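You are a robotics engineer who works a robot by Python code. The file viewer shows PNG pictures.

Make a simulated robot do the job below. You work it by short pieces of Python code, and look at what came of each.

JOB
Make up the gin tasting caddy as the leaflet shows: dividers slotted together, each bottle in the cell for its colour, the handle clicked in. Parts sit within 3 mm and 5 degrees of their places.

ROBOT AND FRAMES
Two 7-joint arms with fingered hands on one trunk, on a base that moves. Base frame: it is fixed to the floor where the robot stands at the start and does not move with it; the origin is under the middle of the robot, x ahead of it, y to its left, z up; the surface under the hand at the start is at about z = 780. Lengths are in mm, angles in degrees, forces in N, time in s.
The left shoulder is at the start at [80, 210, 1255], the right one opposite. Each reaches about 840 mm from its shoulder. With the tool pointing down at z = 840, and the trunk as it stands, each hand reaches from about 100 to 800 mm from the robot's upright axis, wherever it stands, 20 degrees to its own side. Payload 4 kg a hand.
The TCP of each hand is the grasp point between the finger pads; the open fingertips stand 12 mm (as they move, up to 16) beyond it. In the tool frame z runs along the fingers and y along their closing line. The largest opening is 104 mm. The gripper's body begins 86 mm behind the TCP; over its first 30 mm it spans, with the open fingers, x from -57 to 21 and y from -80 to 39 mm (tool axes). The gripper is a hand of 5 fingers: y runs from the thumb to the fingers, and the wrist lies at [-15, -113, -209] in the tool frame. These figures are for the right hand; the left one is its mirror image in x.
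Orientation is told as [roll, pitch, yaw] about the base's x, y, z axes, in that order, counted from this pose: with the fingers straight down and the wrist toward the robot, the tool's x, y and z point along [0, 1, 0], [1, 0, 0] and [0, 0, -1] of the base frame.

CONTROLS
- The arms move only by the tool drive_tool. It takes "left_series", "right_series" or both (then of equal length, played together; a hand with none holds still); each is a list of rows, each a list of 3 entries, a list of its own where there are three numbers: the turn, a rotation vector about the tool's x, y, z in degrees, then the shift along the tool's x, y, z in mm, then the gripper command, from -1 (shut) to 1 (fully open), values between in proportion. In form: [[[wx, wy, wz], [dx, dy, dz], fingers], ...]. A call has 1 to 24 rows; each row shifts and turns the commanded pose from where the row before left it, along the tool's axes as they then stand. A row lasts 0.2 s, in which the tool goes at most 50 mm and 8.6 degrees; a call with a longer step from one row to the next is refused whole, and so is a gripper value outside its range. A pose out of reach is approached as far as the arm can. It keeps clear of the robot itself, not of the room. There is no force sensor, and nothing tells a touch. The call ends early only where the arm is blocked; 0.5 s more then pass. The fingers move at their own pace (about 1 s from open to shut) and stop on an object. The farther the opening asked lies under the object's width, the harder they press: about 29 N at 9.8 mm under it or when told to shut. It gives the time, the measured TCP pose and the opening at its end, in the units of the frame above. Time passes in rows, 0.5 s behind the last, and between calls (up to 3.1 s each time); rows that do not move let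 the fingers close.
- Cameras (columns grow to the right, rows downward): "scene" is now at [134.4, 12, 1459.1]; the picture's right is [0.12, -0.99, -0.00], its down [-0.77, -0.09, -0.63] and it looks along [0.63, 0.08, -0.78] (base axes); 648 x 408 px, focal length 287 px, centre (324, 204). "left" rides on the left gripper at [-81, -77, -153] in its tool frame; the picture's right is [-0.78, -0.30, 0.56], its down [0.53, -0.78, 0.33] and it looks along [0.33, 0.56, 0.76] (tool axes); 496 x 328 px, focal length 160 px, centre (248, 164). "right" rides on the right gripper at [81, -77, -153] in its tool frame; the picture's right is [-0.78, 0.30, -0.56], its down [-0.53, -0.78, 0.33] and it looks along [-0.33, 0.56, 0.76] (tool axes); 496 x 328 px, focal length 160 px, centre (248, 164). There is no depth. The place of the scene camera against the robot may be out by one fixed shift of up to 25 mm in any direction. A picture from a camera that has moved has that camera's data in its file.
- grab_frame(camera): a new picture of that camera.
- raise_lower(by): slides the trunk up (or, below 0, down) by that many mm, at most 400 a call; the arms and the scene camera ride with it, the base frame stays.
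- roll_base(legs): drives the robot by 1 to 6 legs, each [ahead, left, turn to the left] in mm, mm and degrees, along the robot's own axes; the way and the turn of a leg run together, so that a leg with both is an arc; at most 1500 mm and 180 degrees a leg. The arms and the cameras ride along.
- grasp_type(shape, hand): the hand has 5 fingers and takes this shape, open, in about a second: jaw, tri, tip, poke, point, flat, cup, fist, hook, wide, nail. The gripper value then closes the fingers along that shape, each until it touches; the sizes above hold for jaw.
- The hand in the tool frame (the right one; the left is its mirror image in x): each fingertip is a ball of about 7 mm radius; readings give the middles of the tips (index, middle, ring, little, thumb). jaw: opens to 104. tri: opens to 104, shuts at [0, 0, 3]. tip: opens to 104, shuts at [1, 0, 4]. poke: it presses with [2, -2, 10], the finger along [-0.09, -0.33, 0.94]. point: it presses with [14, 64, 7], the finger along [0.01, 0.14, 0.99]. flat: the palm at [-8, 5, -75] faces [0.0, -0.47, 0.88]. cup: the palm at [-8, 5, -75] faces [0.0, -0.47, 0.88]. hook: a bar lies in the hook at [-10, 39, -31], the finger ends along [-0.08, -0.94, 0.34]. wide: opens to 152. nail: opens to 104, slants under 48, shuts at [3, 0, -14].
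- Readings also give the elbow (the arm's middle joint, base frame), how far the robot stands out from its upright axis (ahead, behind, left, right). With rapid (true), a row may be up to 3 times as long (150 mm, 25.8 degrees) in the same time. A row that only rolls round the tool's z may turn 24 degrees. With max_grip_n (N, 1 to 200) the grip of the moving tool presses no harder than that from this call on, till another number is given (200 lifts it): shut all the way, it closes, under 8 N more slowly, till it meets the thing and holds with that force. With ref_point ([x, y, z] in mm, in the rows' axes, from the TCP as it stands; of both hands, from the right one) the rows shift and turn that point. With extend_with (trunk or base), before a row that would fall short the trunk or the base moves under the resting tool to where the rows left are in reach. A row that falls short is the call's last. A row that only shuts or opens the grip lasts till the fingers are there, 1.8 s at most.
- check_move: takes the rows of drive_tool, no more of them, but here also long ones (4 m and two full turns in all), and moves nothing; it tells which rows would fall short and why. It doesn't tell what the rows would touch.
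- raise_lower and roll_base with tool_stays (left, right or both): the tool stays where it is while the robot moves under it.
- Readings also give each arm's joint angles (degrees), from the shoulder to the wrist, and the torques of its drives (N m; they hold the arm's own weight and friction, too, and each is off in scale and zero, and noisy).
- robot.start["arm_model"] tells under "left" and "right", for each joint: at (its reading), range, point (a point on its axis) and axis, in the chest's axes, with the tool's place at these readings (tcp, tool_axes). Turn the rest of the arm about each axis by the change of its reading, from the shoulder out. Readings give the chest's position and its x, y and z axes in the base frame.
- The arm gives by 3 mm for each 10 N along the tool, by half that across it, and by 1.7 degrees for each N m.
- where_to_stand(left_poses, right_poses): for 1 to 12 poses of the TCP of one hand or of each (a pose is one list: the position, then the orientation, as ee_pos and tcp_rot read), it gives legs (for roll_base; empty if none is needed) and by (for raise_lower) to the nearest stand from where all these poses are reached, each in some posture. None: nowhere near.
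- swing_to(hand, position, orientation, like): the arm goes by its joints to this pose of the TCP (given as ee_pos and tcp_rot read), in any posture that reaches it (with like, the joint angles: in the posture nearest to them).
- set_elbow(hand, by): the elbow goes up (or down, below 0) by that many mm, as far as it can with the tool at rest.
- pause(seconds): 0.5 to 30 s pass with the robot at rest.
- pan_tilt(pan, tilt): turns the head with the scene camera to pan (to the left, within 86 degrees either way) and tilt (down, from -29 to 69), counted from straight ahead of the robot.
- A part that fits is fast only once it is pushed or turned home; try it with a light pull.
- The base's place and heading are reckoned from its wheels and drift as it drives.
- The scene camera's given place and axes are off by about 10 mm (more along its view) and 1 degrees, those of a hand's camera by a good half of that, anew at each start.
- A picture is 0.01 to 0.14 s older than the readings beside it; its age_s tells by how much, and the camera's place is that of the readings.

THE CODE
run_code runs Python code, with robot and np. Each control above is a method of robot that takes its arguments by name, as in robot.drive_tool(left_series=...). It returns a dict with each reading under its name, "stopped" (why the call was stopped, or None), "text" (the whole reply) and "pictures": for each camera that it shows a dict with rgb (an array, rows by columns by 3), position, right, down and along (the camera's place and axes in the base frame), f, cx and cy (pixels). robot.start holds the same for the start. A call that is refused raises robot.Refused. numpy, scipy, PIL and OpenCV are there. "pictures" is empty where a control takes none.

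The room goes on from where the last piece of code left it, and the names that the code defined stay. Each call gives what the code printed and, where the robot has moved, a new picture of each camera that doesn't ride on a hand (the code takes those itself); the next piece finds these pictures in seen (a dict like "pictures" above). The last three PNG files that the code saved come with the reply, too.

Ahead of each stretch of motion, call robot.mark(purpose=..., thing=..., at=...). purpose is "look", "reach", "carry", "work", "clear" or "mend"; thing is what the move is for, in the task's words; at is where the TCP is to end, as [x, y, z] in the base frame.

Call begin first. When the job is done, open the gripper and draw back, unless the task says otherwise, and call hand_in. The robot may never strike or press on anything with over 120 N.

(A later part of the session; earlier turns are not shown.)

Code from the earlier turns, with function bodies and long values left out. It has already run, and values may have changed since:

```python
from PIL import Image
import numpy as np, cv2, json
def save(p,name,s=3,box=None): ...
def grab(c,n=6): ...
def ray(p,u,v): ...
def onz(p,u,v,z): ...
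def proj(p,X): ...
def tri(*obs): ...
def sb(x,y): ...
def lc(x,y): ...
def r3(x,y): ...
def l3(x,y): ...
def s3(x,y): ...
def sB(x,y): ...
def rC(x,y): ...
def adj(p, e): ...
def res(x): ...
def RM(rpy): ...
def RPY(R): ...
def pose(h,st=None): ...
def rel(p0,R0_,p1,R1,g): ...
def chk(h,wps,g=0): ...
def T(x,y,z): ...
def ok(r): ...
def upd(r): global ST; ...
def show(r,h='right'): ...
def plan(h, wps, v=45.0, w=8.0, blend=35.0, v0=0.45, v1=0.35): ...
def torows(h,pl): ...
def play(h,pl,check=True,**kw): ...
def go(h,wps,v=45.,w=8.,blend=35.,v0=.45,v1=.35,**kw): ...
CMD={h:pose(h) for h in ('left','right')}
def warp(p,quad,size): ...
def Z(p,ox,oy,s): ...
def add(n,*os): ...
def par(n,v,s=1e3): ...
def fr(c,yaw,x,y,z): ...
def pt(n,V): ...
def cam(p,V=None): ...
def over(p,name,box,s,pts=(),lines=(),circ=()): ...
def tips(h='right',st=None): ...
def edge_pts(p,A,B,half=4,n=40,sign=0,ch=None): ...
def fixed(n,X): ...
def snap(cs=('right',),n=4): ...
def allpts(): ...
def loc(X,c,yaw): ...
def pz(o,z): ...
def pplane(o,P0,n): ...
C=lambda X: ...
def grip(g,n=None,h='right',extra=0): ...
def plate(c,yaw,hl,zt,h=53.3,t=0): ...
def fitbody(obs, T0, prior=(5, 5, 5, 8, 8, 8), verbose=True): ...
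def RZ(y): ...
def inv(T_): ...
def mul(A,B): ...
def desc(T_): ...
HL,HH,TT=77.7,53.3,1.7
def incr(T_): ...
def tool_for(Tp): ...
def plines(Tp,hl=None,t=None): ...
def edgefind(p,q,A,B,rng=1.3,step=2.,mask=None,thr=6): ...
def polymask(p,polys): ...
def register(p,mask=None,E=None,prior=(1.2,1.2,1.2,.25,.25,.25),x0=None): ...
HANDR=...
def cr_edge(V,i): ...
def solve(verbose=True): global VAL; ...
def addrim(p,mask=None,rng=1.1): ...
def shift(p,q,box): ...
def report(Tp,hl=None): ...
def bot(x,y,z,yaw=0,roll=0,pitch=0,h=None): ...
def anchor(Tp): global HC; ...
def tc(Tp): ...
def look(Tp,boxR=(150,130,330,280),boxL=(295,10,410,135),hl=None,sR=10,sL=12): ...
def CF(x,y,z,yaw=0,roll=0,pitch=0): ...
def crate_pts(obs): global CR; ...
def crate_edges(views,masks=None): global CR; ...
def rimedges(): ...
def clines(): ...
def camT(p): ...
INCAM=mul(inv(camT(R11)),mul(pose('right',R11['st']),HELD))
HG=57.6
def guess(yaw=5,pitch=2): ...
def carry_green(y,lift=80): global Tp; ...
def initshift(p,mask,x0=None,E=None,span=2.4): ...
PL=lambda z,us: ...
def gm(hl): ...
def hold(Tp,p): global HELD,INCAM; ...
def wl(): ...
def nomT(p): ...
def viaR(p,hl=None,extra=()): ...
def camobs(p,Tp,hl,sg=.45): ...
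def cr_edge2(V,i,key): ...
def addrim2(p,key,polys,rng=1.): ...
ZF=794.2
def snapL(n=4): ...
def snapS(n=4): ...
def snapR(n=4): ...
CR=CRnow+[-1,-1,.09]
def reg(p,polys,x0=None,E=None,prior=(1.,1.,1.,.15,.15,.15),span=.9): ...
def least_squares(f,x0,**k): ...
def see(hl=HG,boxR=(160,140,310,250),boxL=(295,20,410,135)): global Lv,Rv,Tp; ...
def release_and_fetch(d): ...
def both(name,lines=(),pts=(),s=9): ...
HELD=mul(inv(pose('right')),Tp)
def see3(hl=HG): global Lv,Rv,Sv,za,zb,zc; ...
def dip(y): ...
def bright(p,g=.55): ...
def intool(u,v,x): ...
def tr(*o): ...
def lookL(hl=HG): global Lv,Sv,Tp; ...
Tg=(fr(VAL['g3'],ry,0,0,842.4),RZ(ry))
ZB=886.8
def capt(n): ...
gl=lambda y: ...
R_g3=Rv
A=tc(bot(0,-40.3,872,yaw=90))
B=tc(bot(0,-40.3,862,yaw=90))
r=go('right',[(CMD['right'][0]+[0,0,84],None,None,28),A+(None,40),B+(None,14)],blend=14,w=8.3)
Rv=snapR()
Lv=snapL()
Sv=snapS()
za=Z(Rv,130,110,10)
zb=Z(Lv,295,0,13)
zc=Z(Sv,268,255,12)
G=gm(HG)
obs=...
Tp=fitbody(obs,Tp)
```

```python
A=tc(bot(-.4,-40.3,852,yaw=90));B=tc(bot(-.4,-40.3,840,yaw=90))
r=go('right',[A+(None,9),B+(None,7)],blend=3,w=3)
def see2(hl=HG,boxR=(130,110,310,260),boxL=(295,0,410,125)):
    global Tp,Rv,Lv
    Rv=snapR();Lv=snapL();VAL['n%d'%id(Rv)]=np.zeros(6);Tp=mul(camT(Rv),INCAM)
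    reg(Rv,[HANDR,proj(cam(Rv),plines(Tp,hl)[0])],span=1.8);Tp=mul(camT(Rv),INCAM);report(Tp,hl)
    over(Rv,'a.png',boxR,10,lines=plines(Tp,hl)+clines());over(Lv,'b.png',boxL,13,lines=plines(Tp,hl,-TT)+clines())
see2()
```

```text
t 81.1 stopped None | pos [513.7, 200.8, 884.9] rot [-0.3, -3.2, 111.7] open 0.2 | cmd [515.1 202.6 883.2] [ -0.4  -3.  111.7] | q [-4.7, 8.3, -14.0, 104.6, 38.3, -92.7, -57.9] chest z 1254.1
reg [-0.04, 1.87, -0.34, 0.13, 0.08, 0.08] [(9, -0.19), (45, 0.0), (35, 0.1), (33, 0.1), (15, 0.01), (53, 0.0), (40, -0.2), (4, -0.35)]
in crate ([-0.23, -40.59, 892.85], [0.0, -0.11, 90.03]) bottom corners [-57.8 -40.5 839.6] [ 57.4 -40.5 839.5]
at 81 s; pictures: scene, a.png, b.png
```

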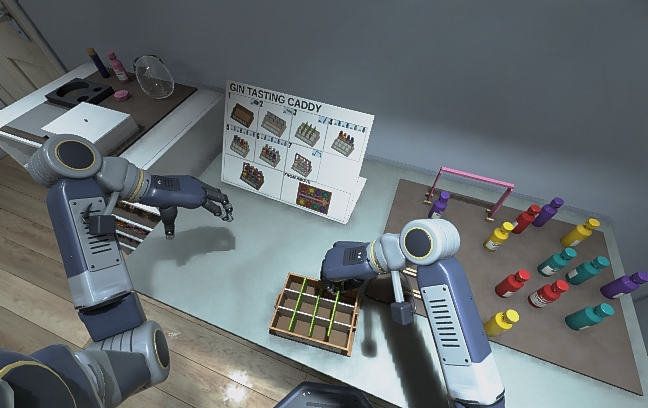

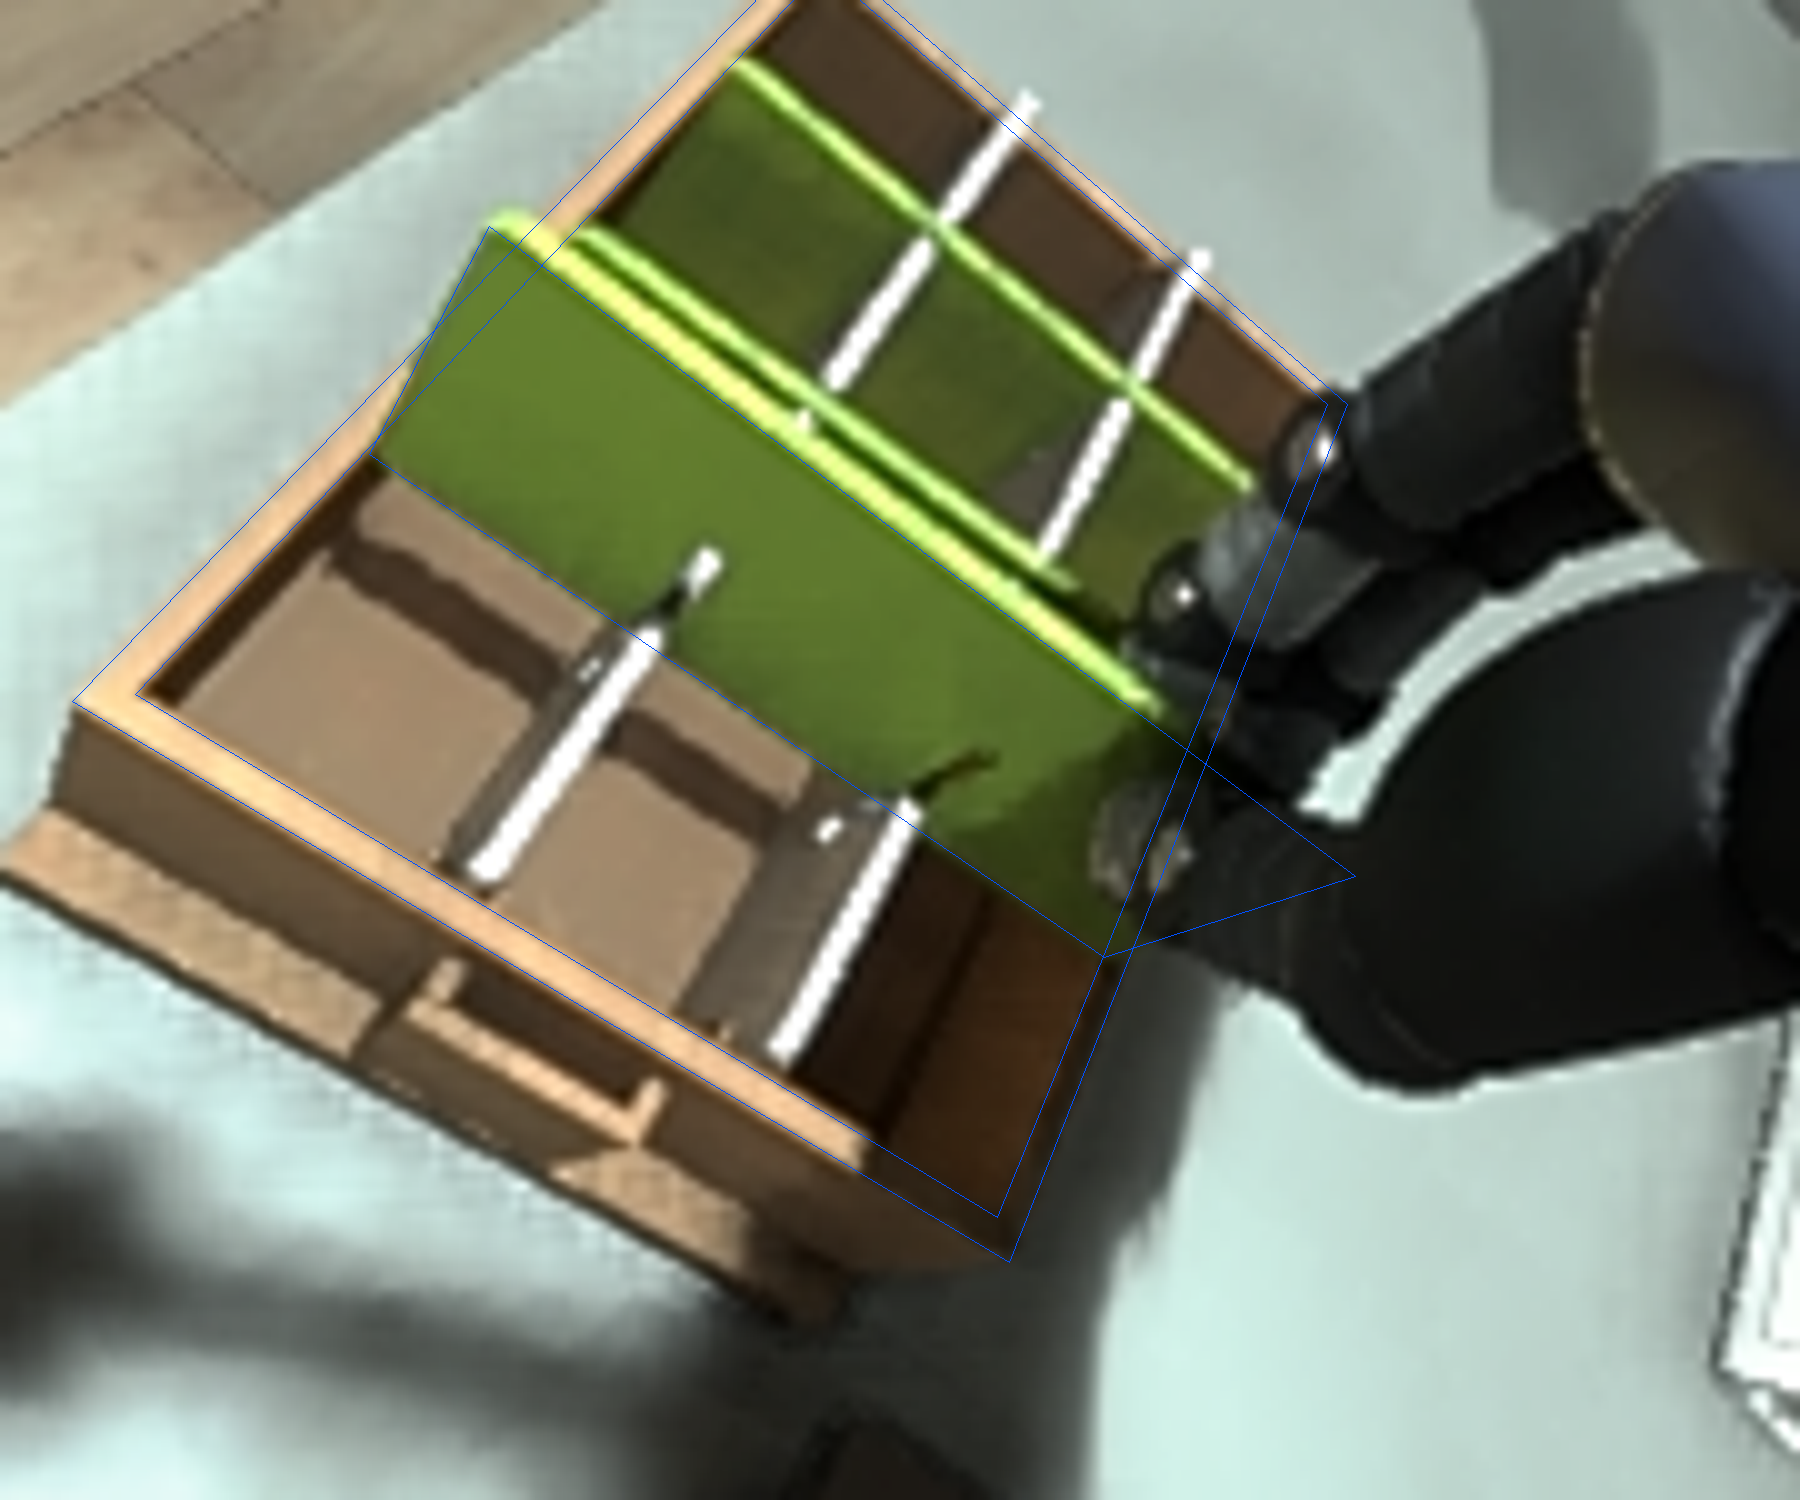

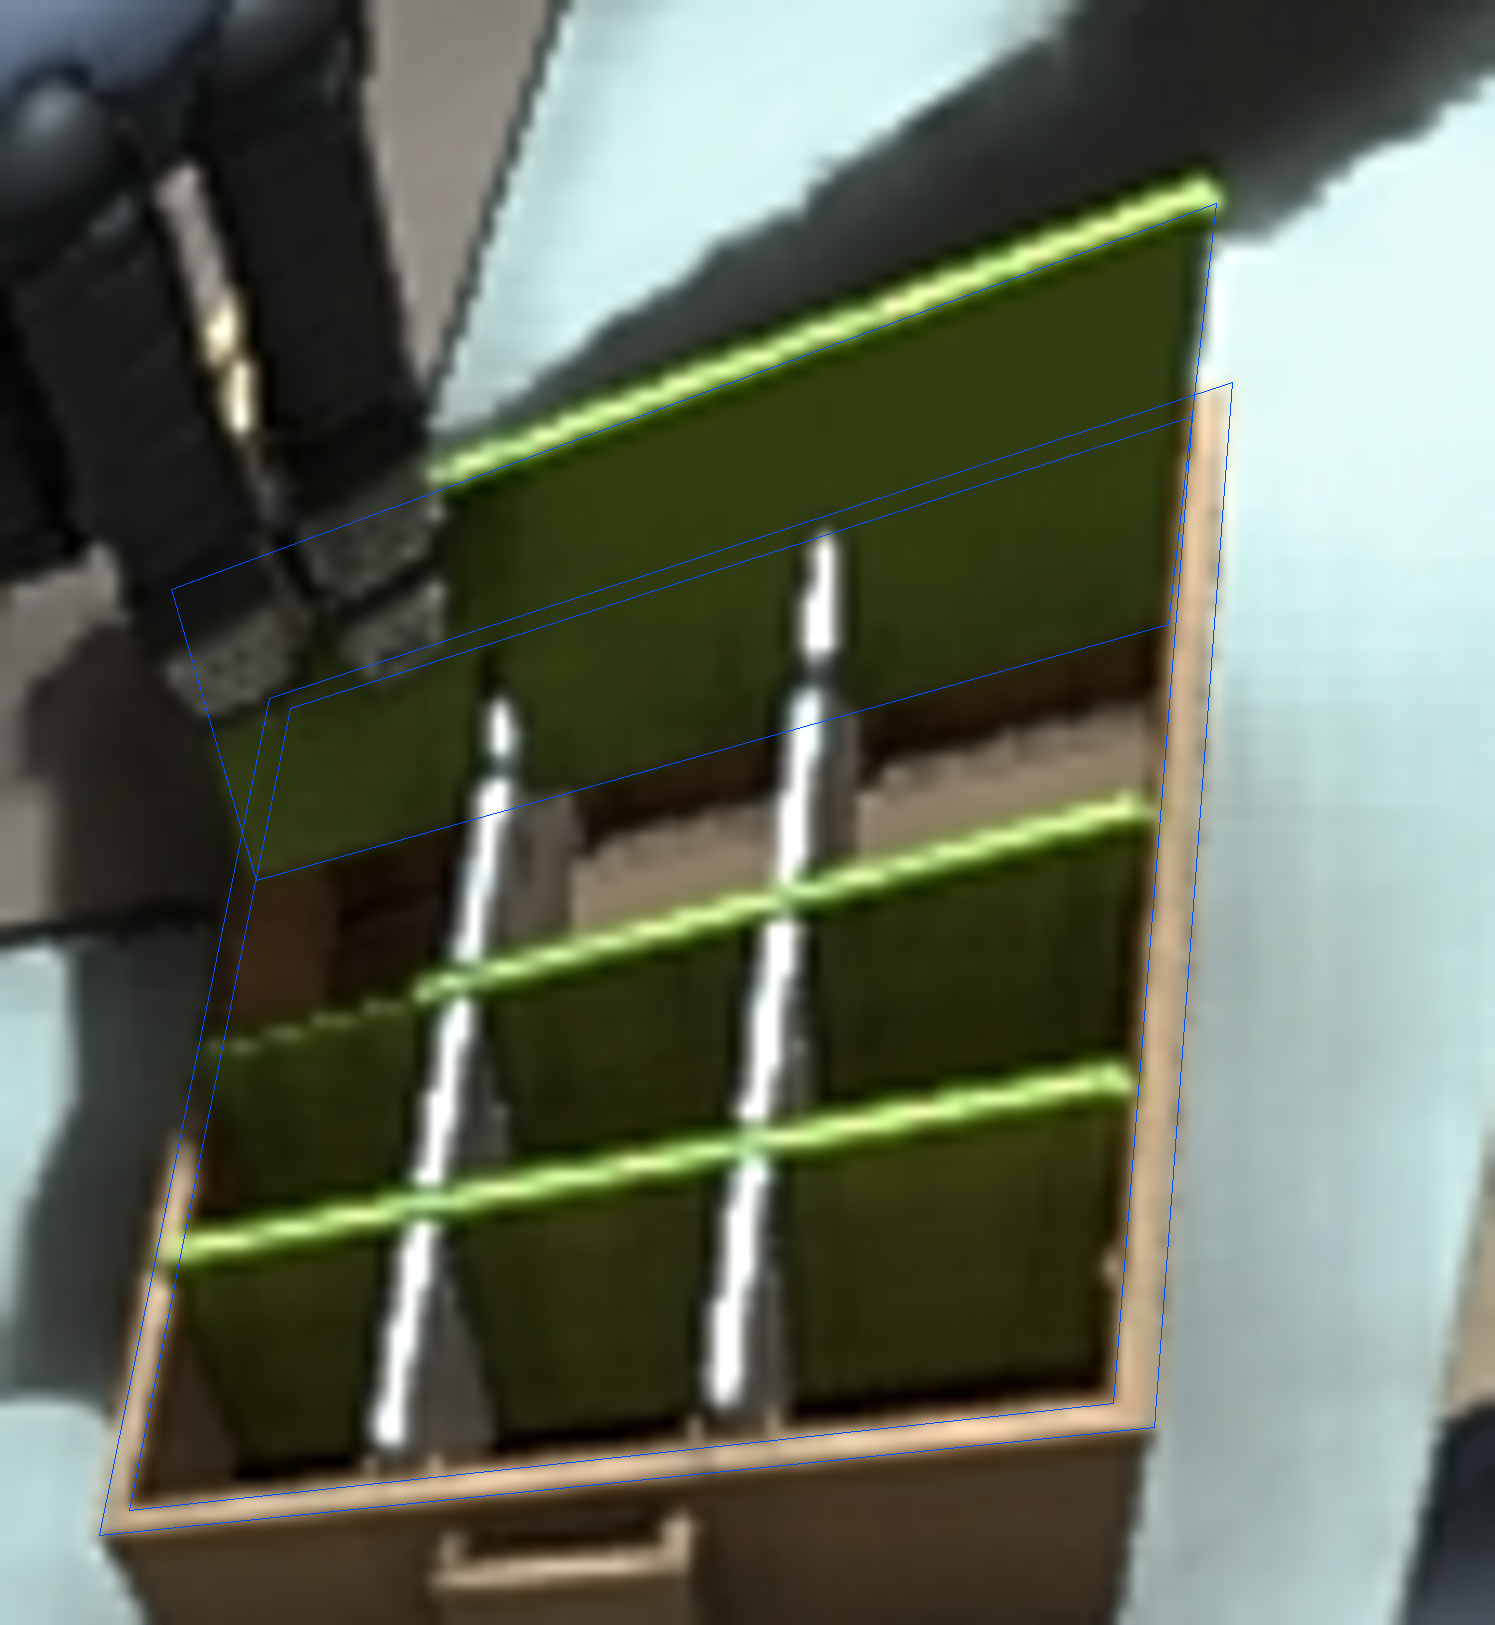

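```python
anchor(Tp)
A=tc(bot(-.3,-40.5,827,yaw=90))
r=go('right',[A+(None,6)])
see2()
```

```text
t 82.2 stopped None | pos [514.5, 200.7, 872.0] rot [-0.4, -3.2, 111.6] open 0.2 | cmd [515.1 202.7 870.6] [ -0.4  -2.9 111.6] | q [-4.7, 7.3, -14.1, 103.0, 37.9, -90.8, -59.5] chest z 1254.1
reg [-0.51, 2.52, -0.29, -0.0, 0.1, 0.13] [(10, -0.2), (48, 0.0), (37, -0.0), (34, 0.11), (15, -0.0), (57, -0.0), (46, -0.0), (2, -0.29)]
in crate ([-0.12, -40.19, 880.57], [-0.01, 0.04, 89.96]) bottom corners [-57.7 -40.2 827.3] [ 57.5 -40.3 827.3]
at 82 s; pictures: scene, a.png, b.png
```

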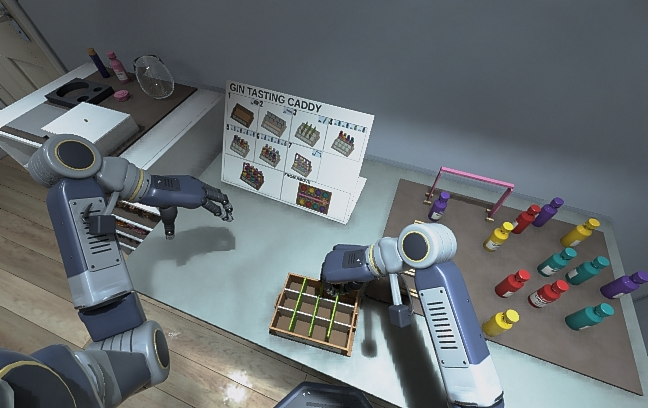

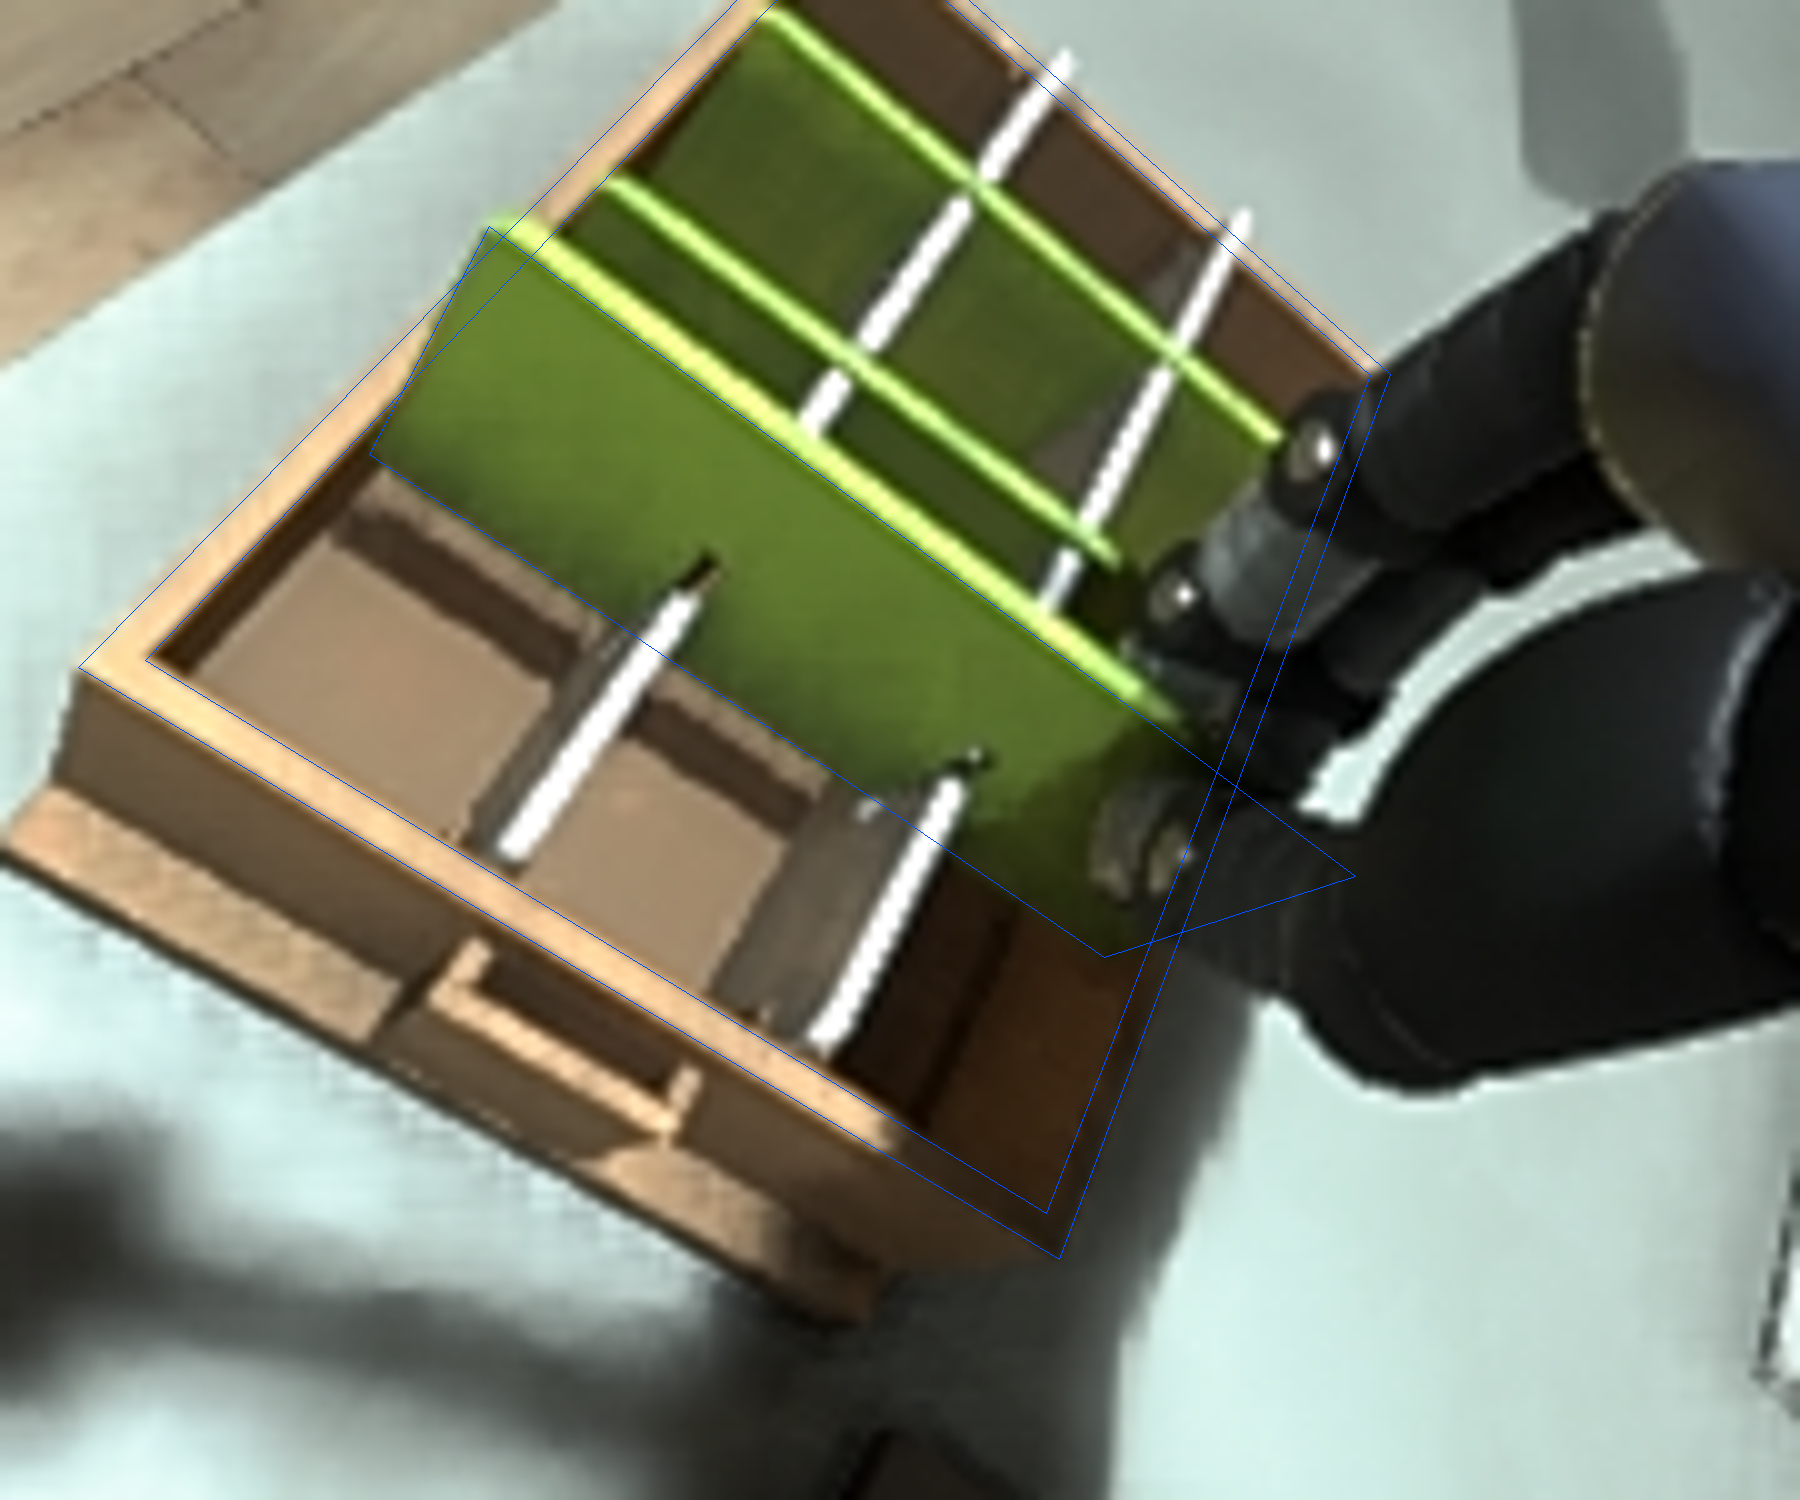

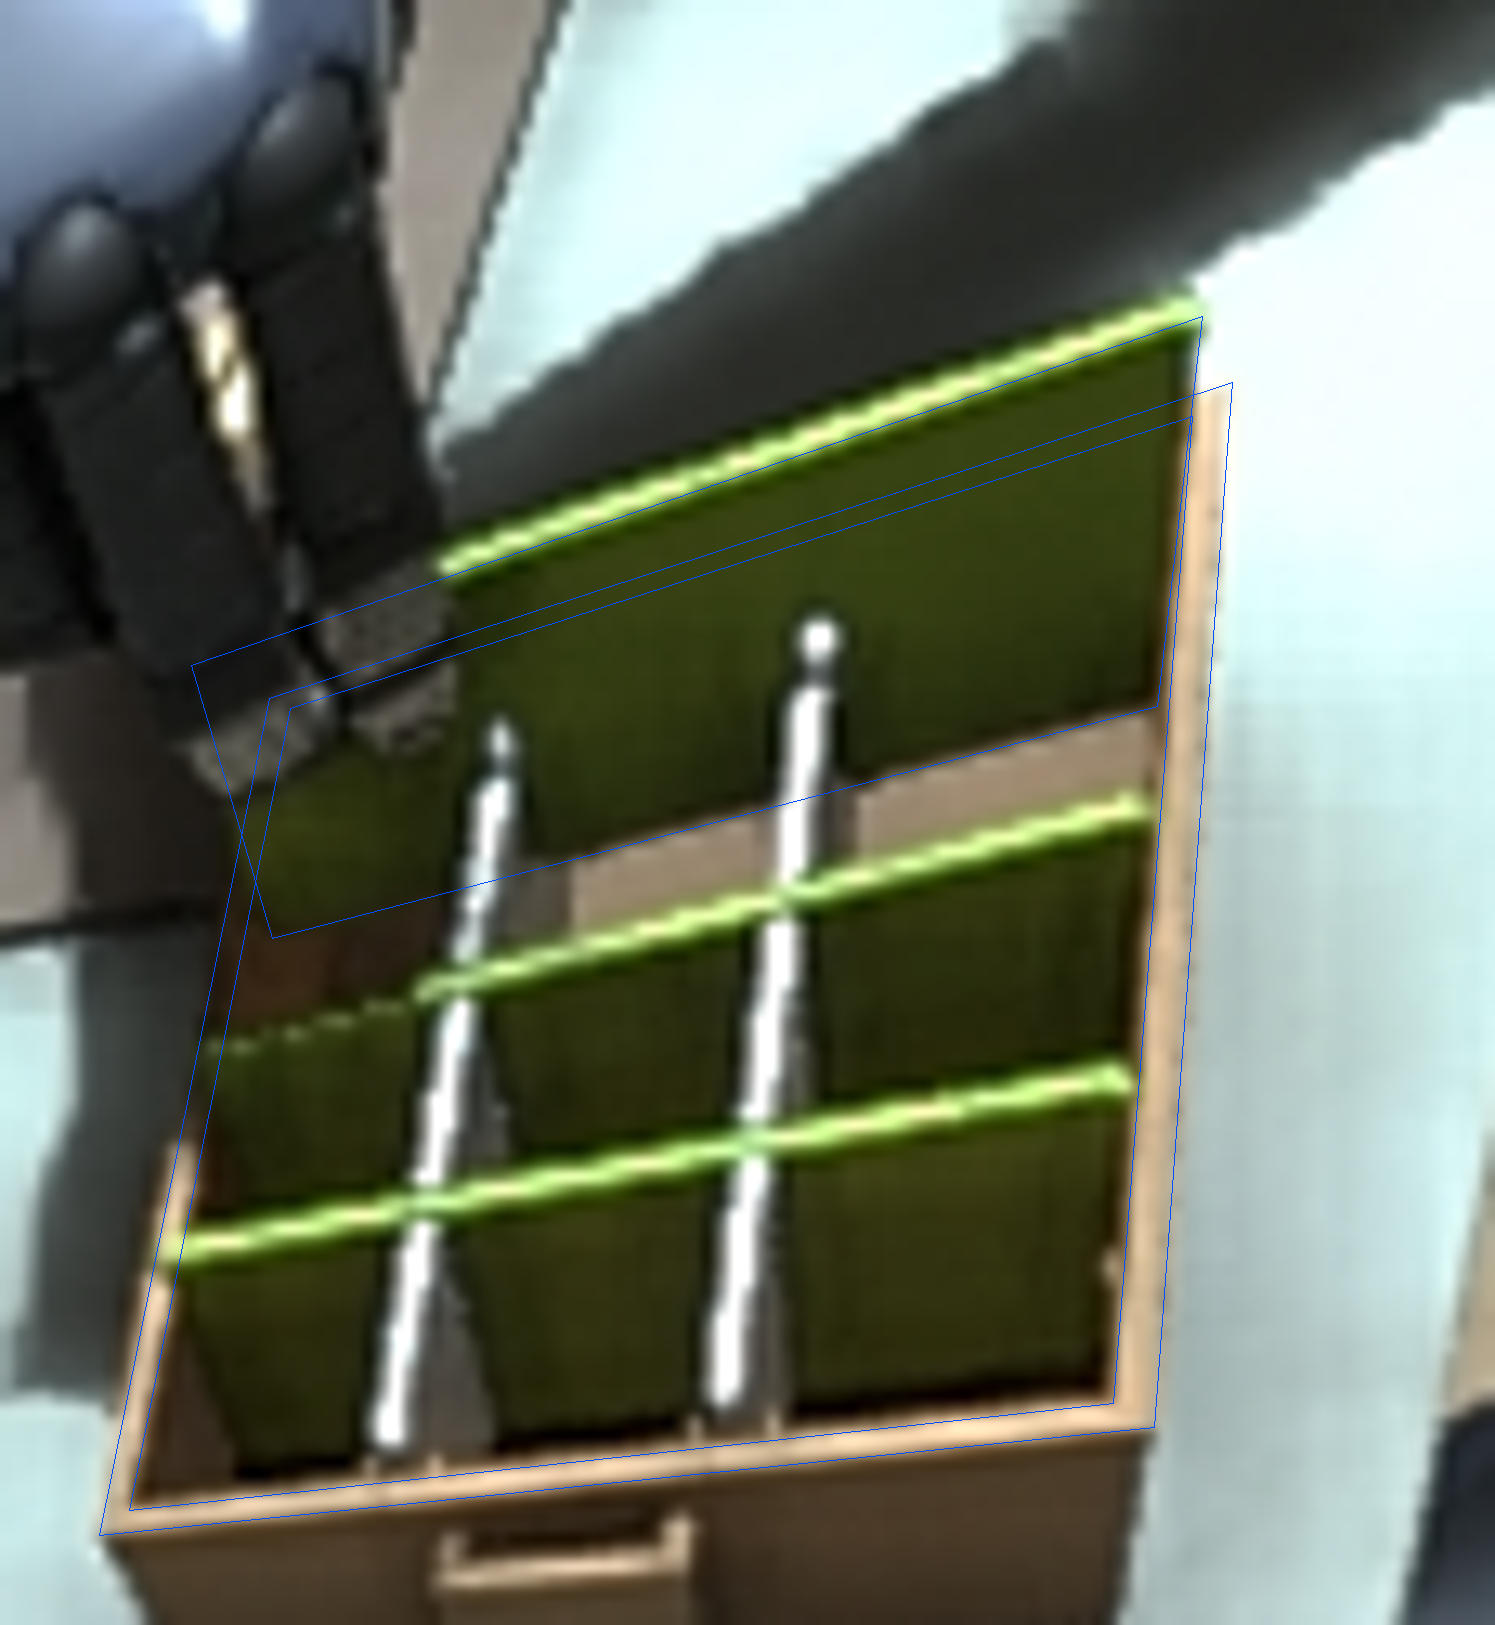

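```python
A=tc(bot(-.2,-40.5,814,yaw=90));B=tc(bot(0,-40.5,794.5,yaw=90))
r=go('right',[A+(None,7),B+(None,9)],blend=2)
lookL()
print([loc(t,CR,CR[2]) for t in tips()])
```

```text
t 83.6 stopped None | pos [515.5, 202.7, 841.3] rot [-0.4, -3.2, 111.6] open 0.2 | cmd [515.3 202.7 838.1] [ -0.4  -2.9 111.6] | q [-4.6, 5.2, -14.0, 98.7, 37.6, -85.8, -63.6] chest z 1254.1
in crate ([-0.0, -40.5, 847.8], [-0.0, 0.0, 90.0]) bottom corners [-57.6 -40.5 794.5] [ 57.6 -40.5 794.5]
[array([ 30. , -32.9, 838.5]), array([ 47.4, -33.9, 837.2]), array([ 65.3, -42.9, 907.2]), array([ 77.2, -44.1, 912.5]), array([ 39.3, -45.4, 839.3])]
at 84 s; pictures: scene, b.png
```

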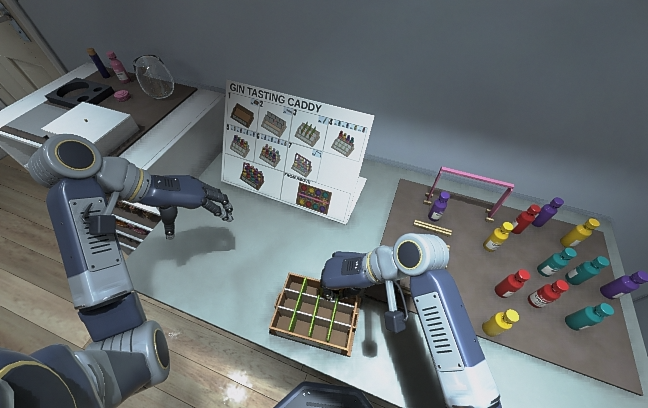

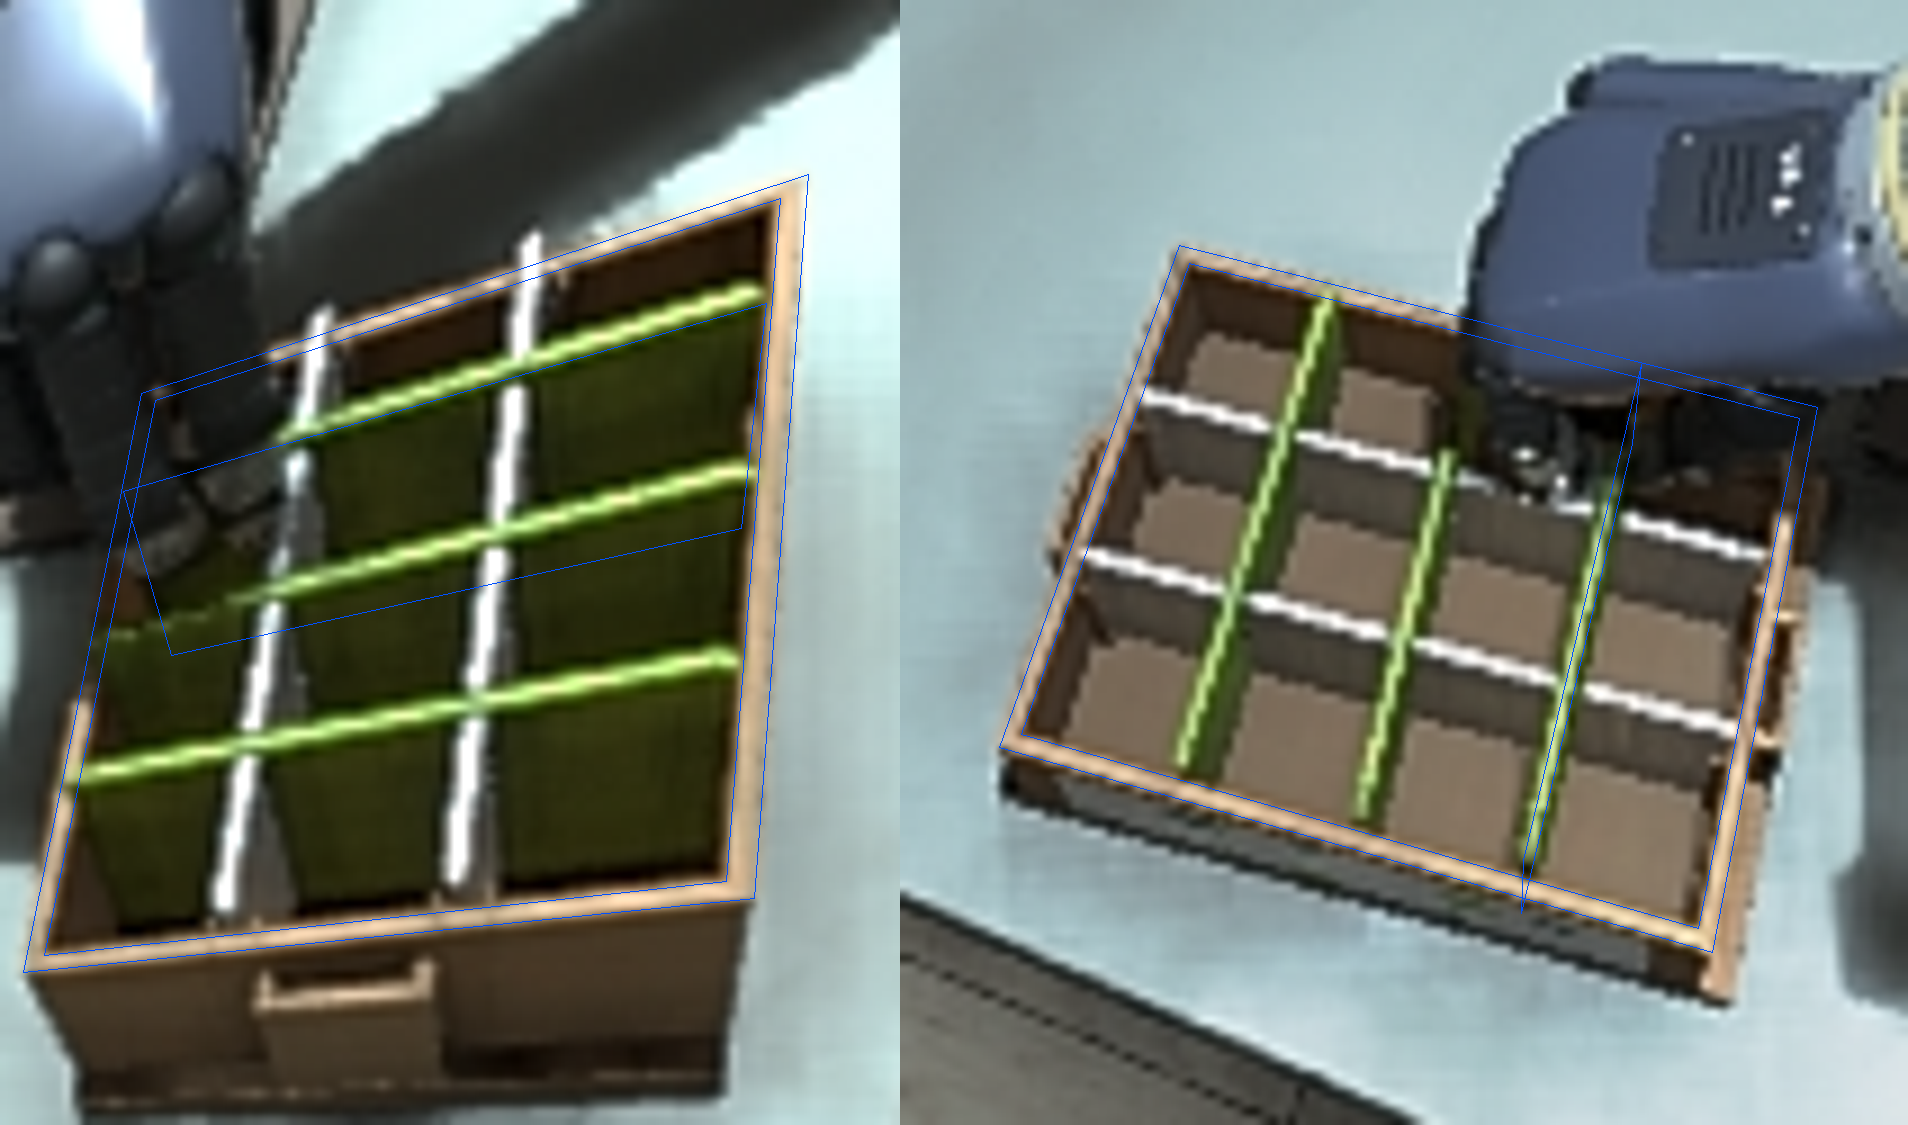

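```python
ZM=789.8
def rings(c,prof,R=np.eye(3)):
    t=np.linspace(0,2*np.pi,41)
    return [c+np.c_[r_*np.cos(t),r_*np.sin(t),np.full(41,z_)]@R.T for z_,r_ in prof]
prof=[(0,9.8),(-16,9.8),(-21,9),(-28,15.3),(-97,15.3)]
c=capt('P3')
im=over(R_g3,None,(205,100,285,175),22,lines=rings(c,prof));a=np.array(im)/255.;Image.fromarray(np.uint8(255*a**.7)).save('a.png')
Sv=snapS()
L=sum([rings(capt(n),prof) for n in 'Y1 R1 R2 T1 Y2 T2 T3 P1 R3 P2 Y3 P3'.split()],[])
over(Sv,'c.png',(420,180,648,350),8,lines=L)
over(Sv,'b.png',(420,180,648,350),8)
```

```text
at 84 s; pictures: a.png, c.png, b.png
```

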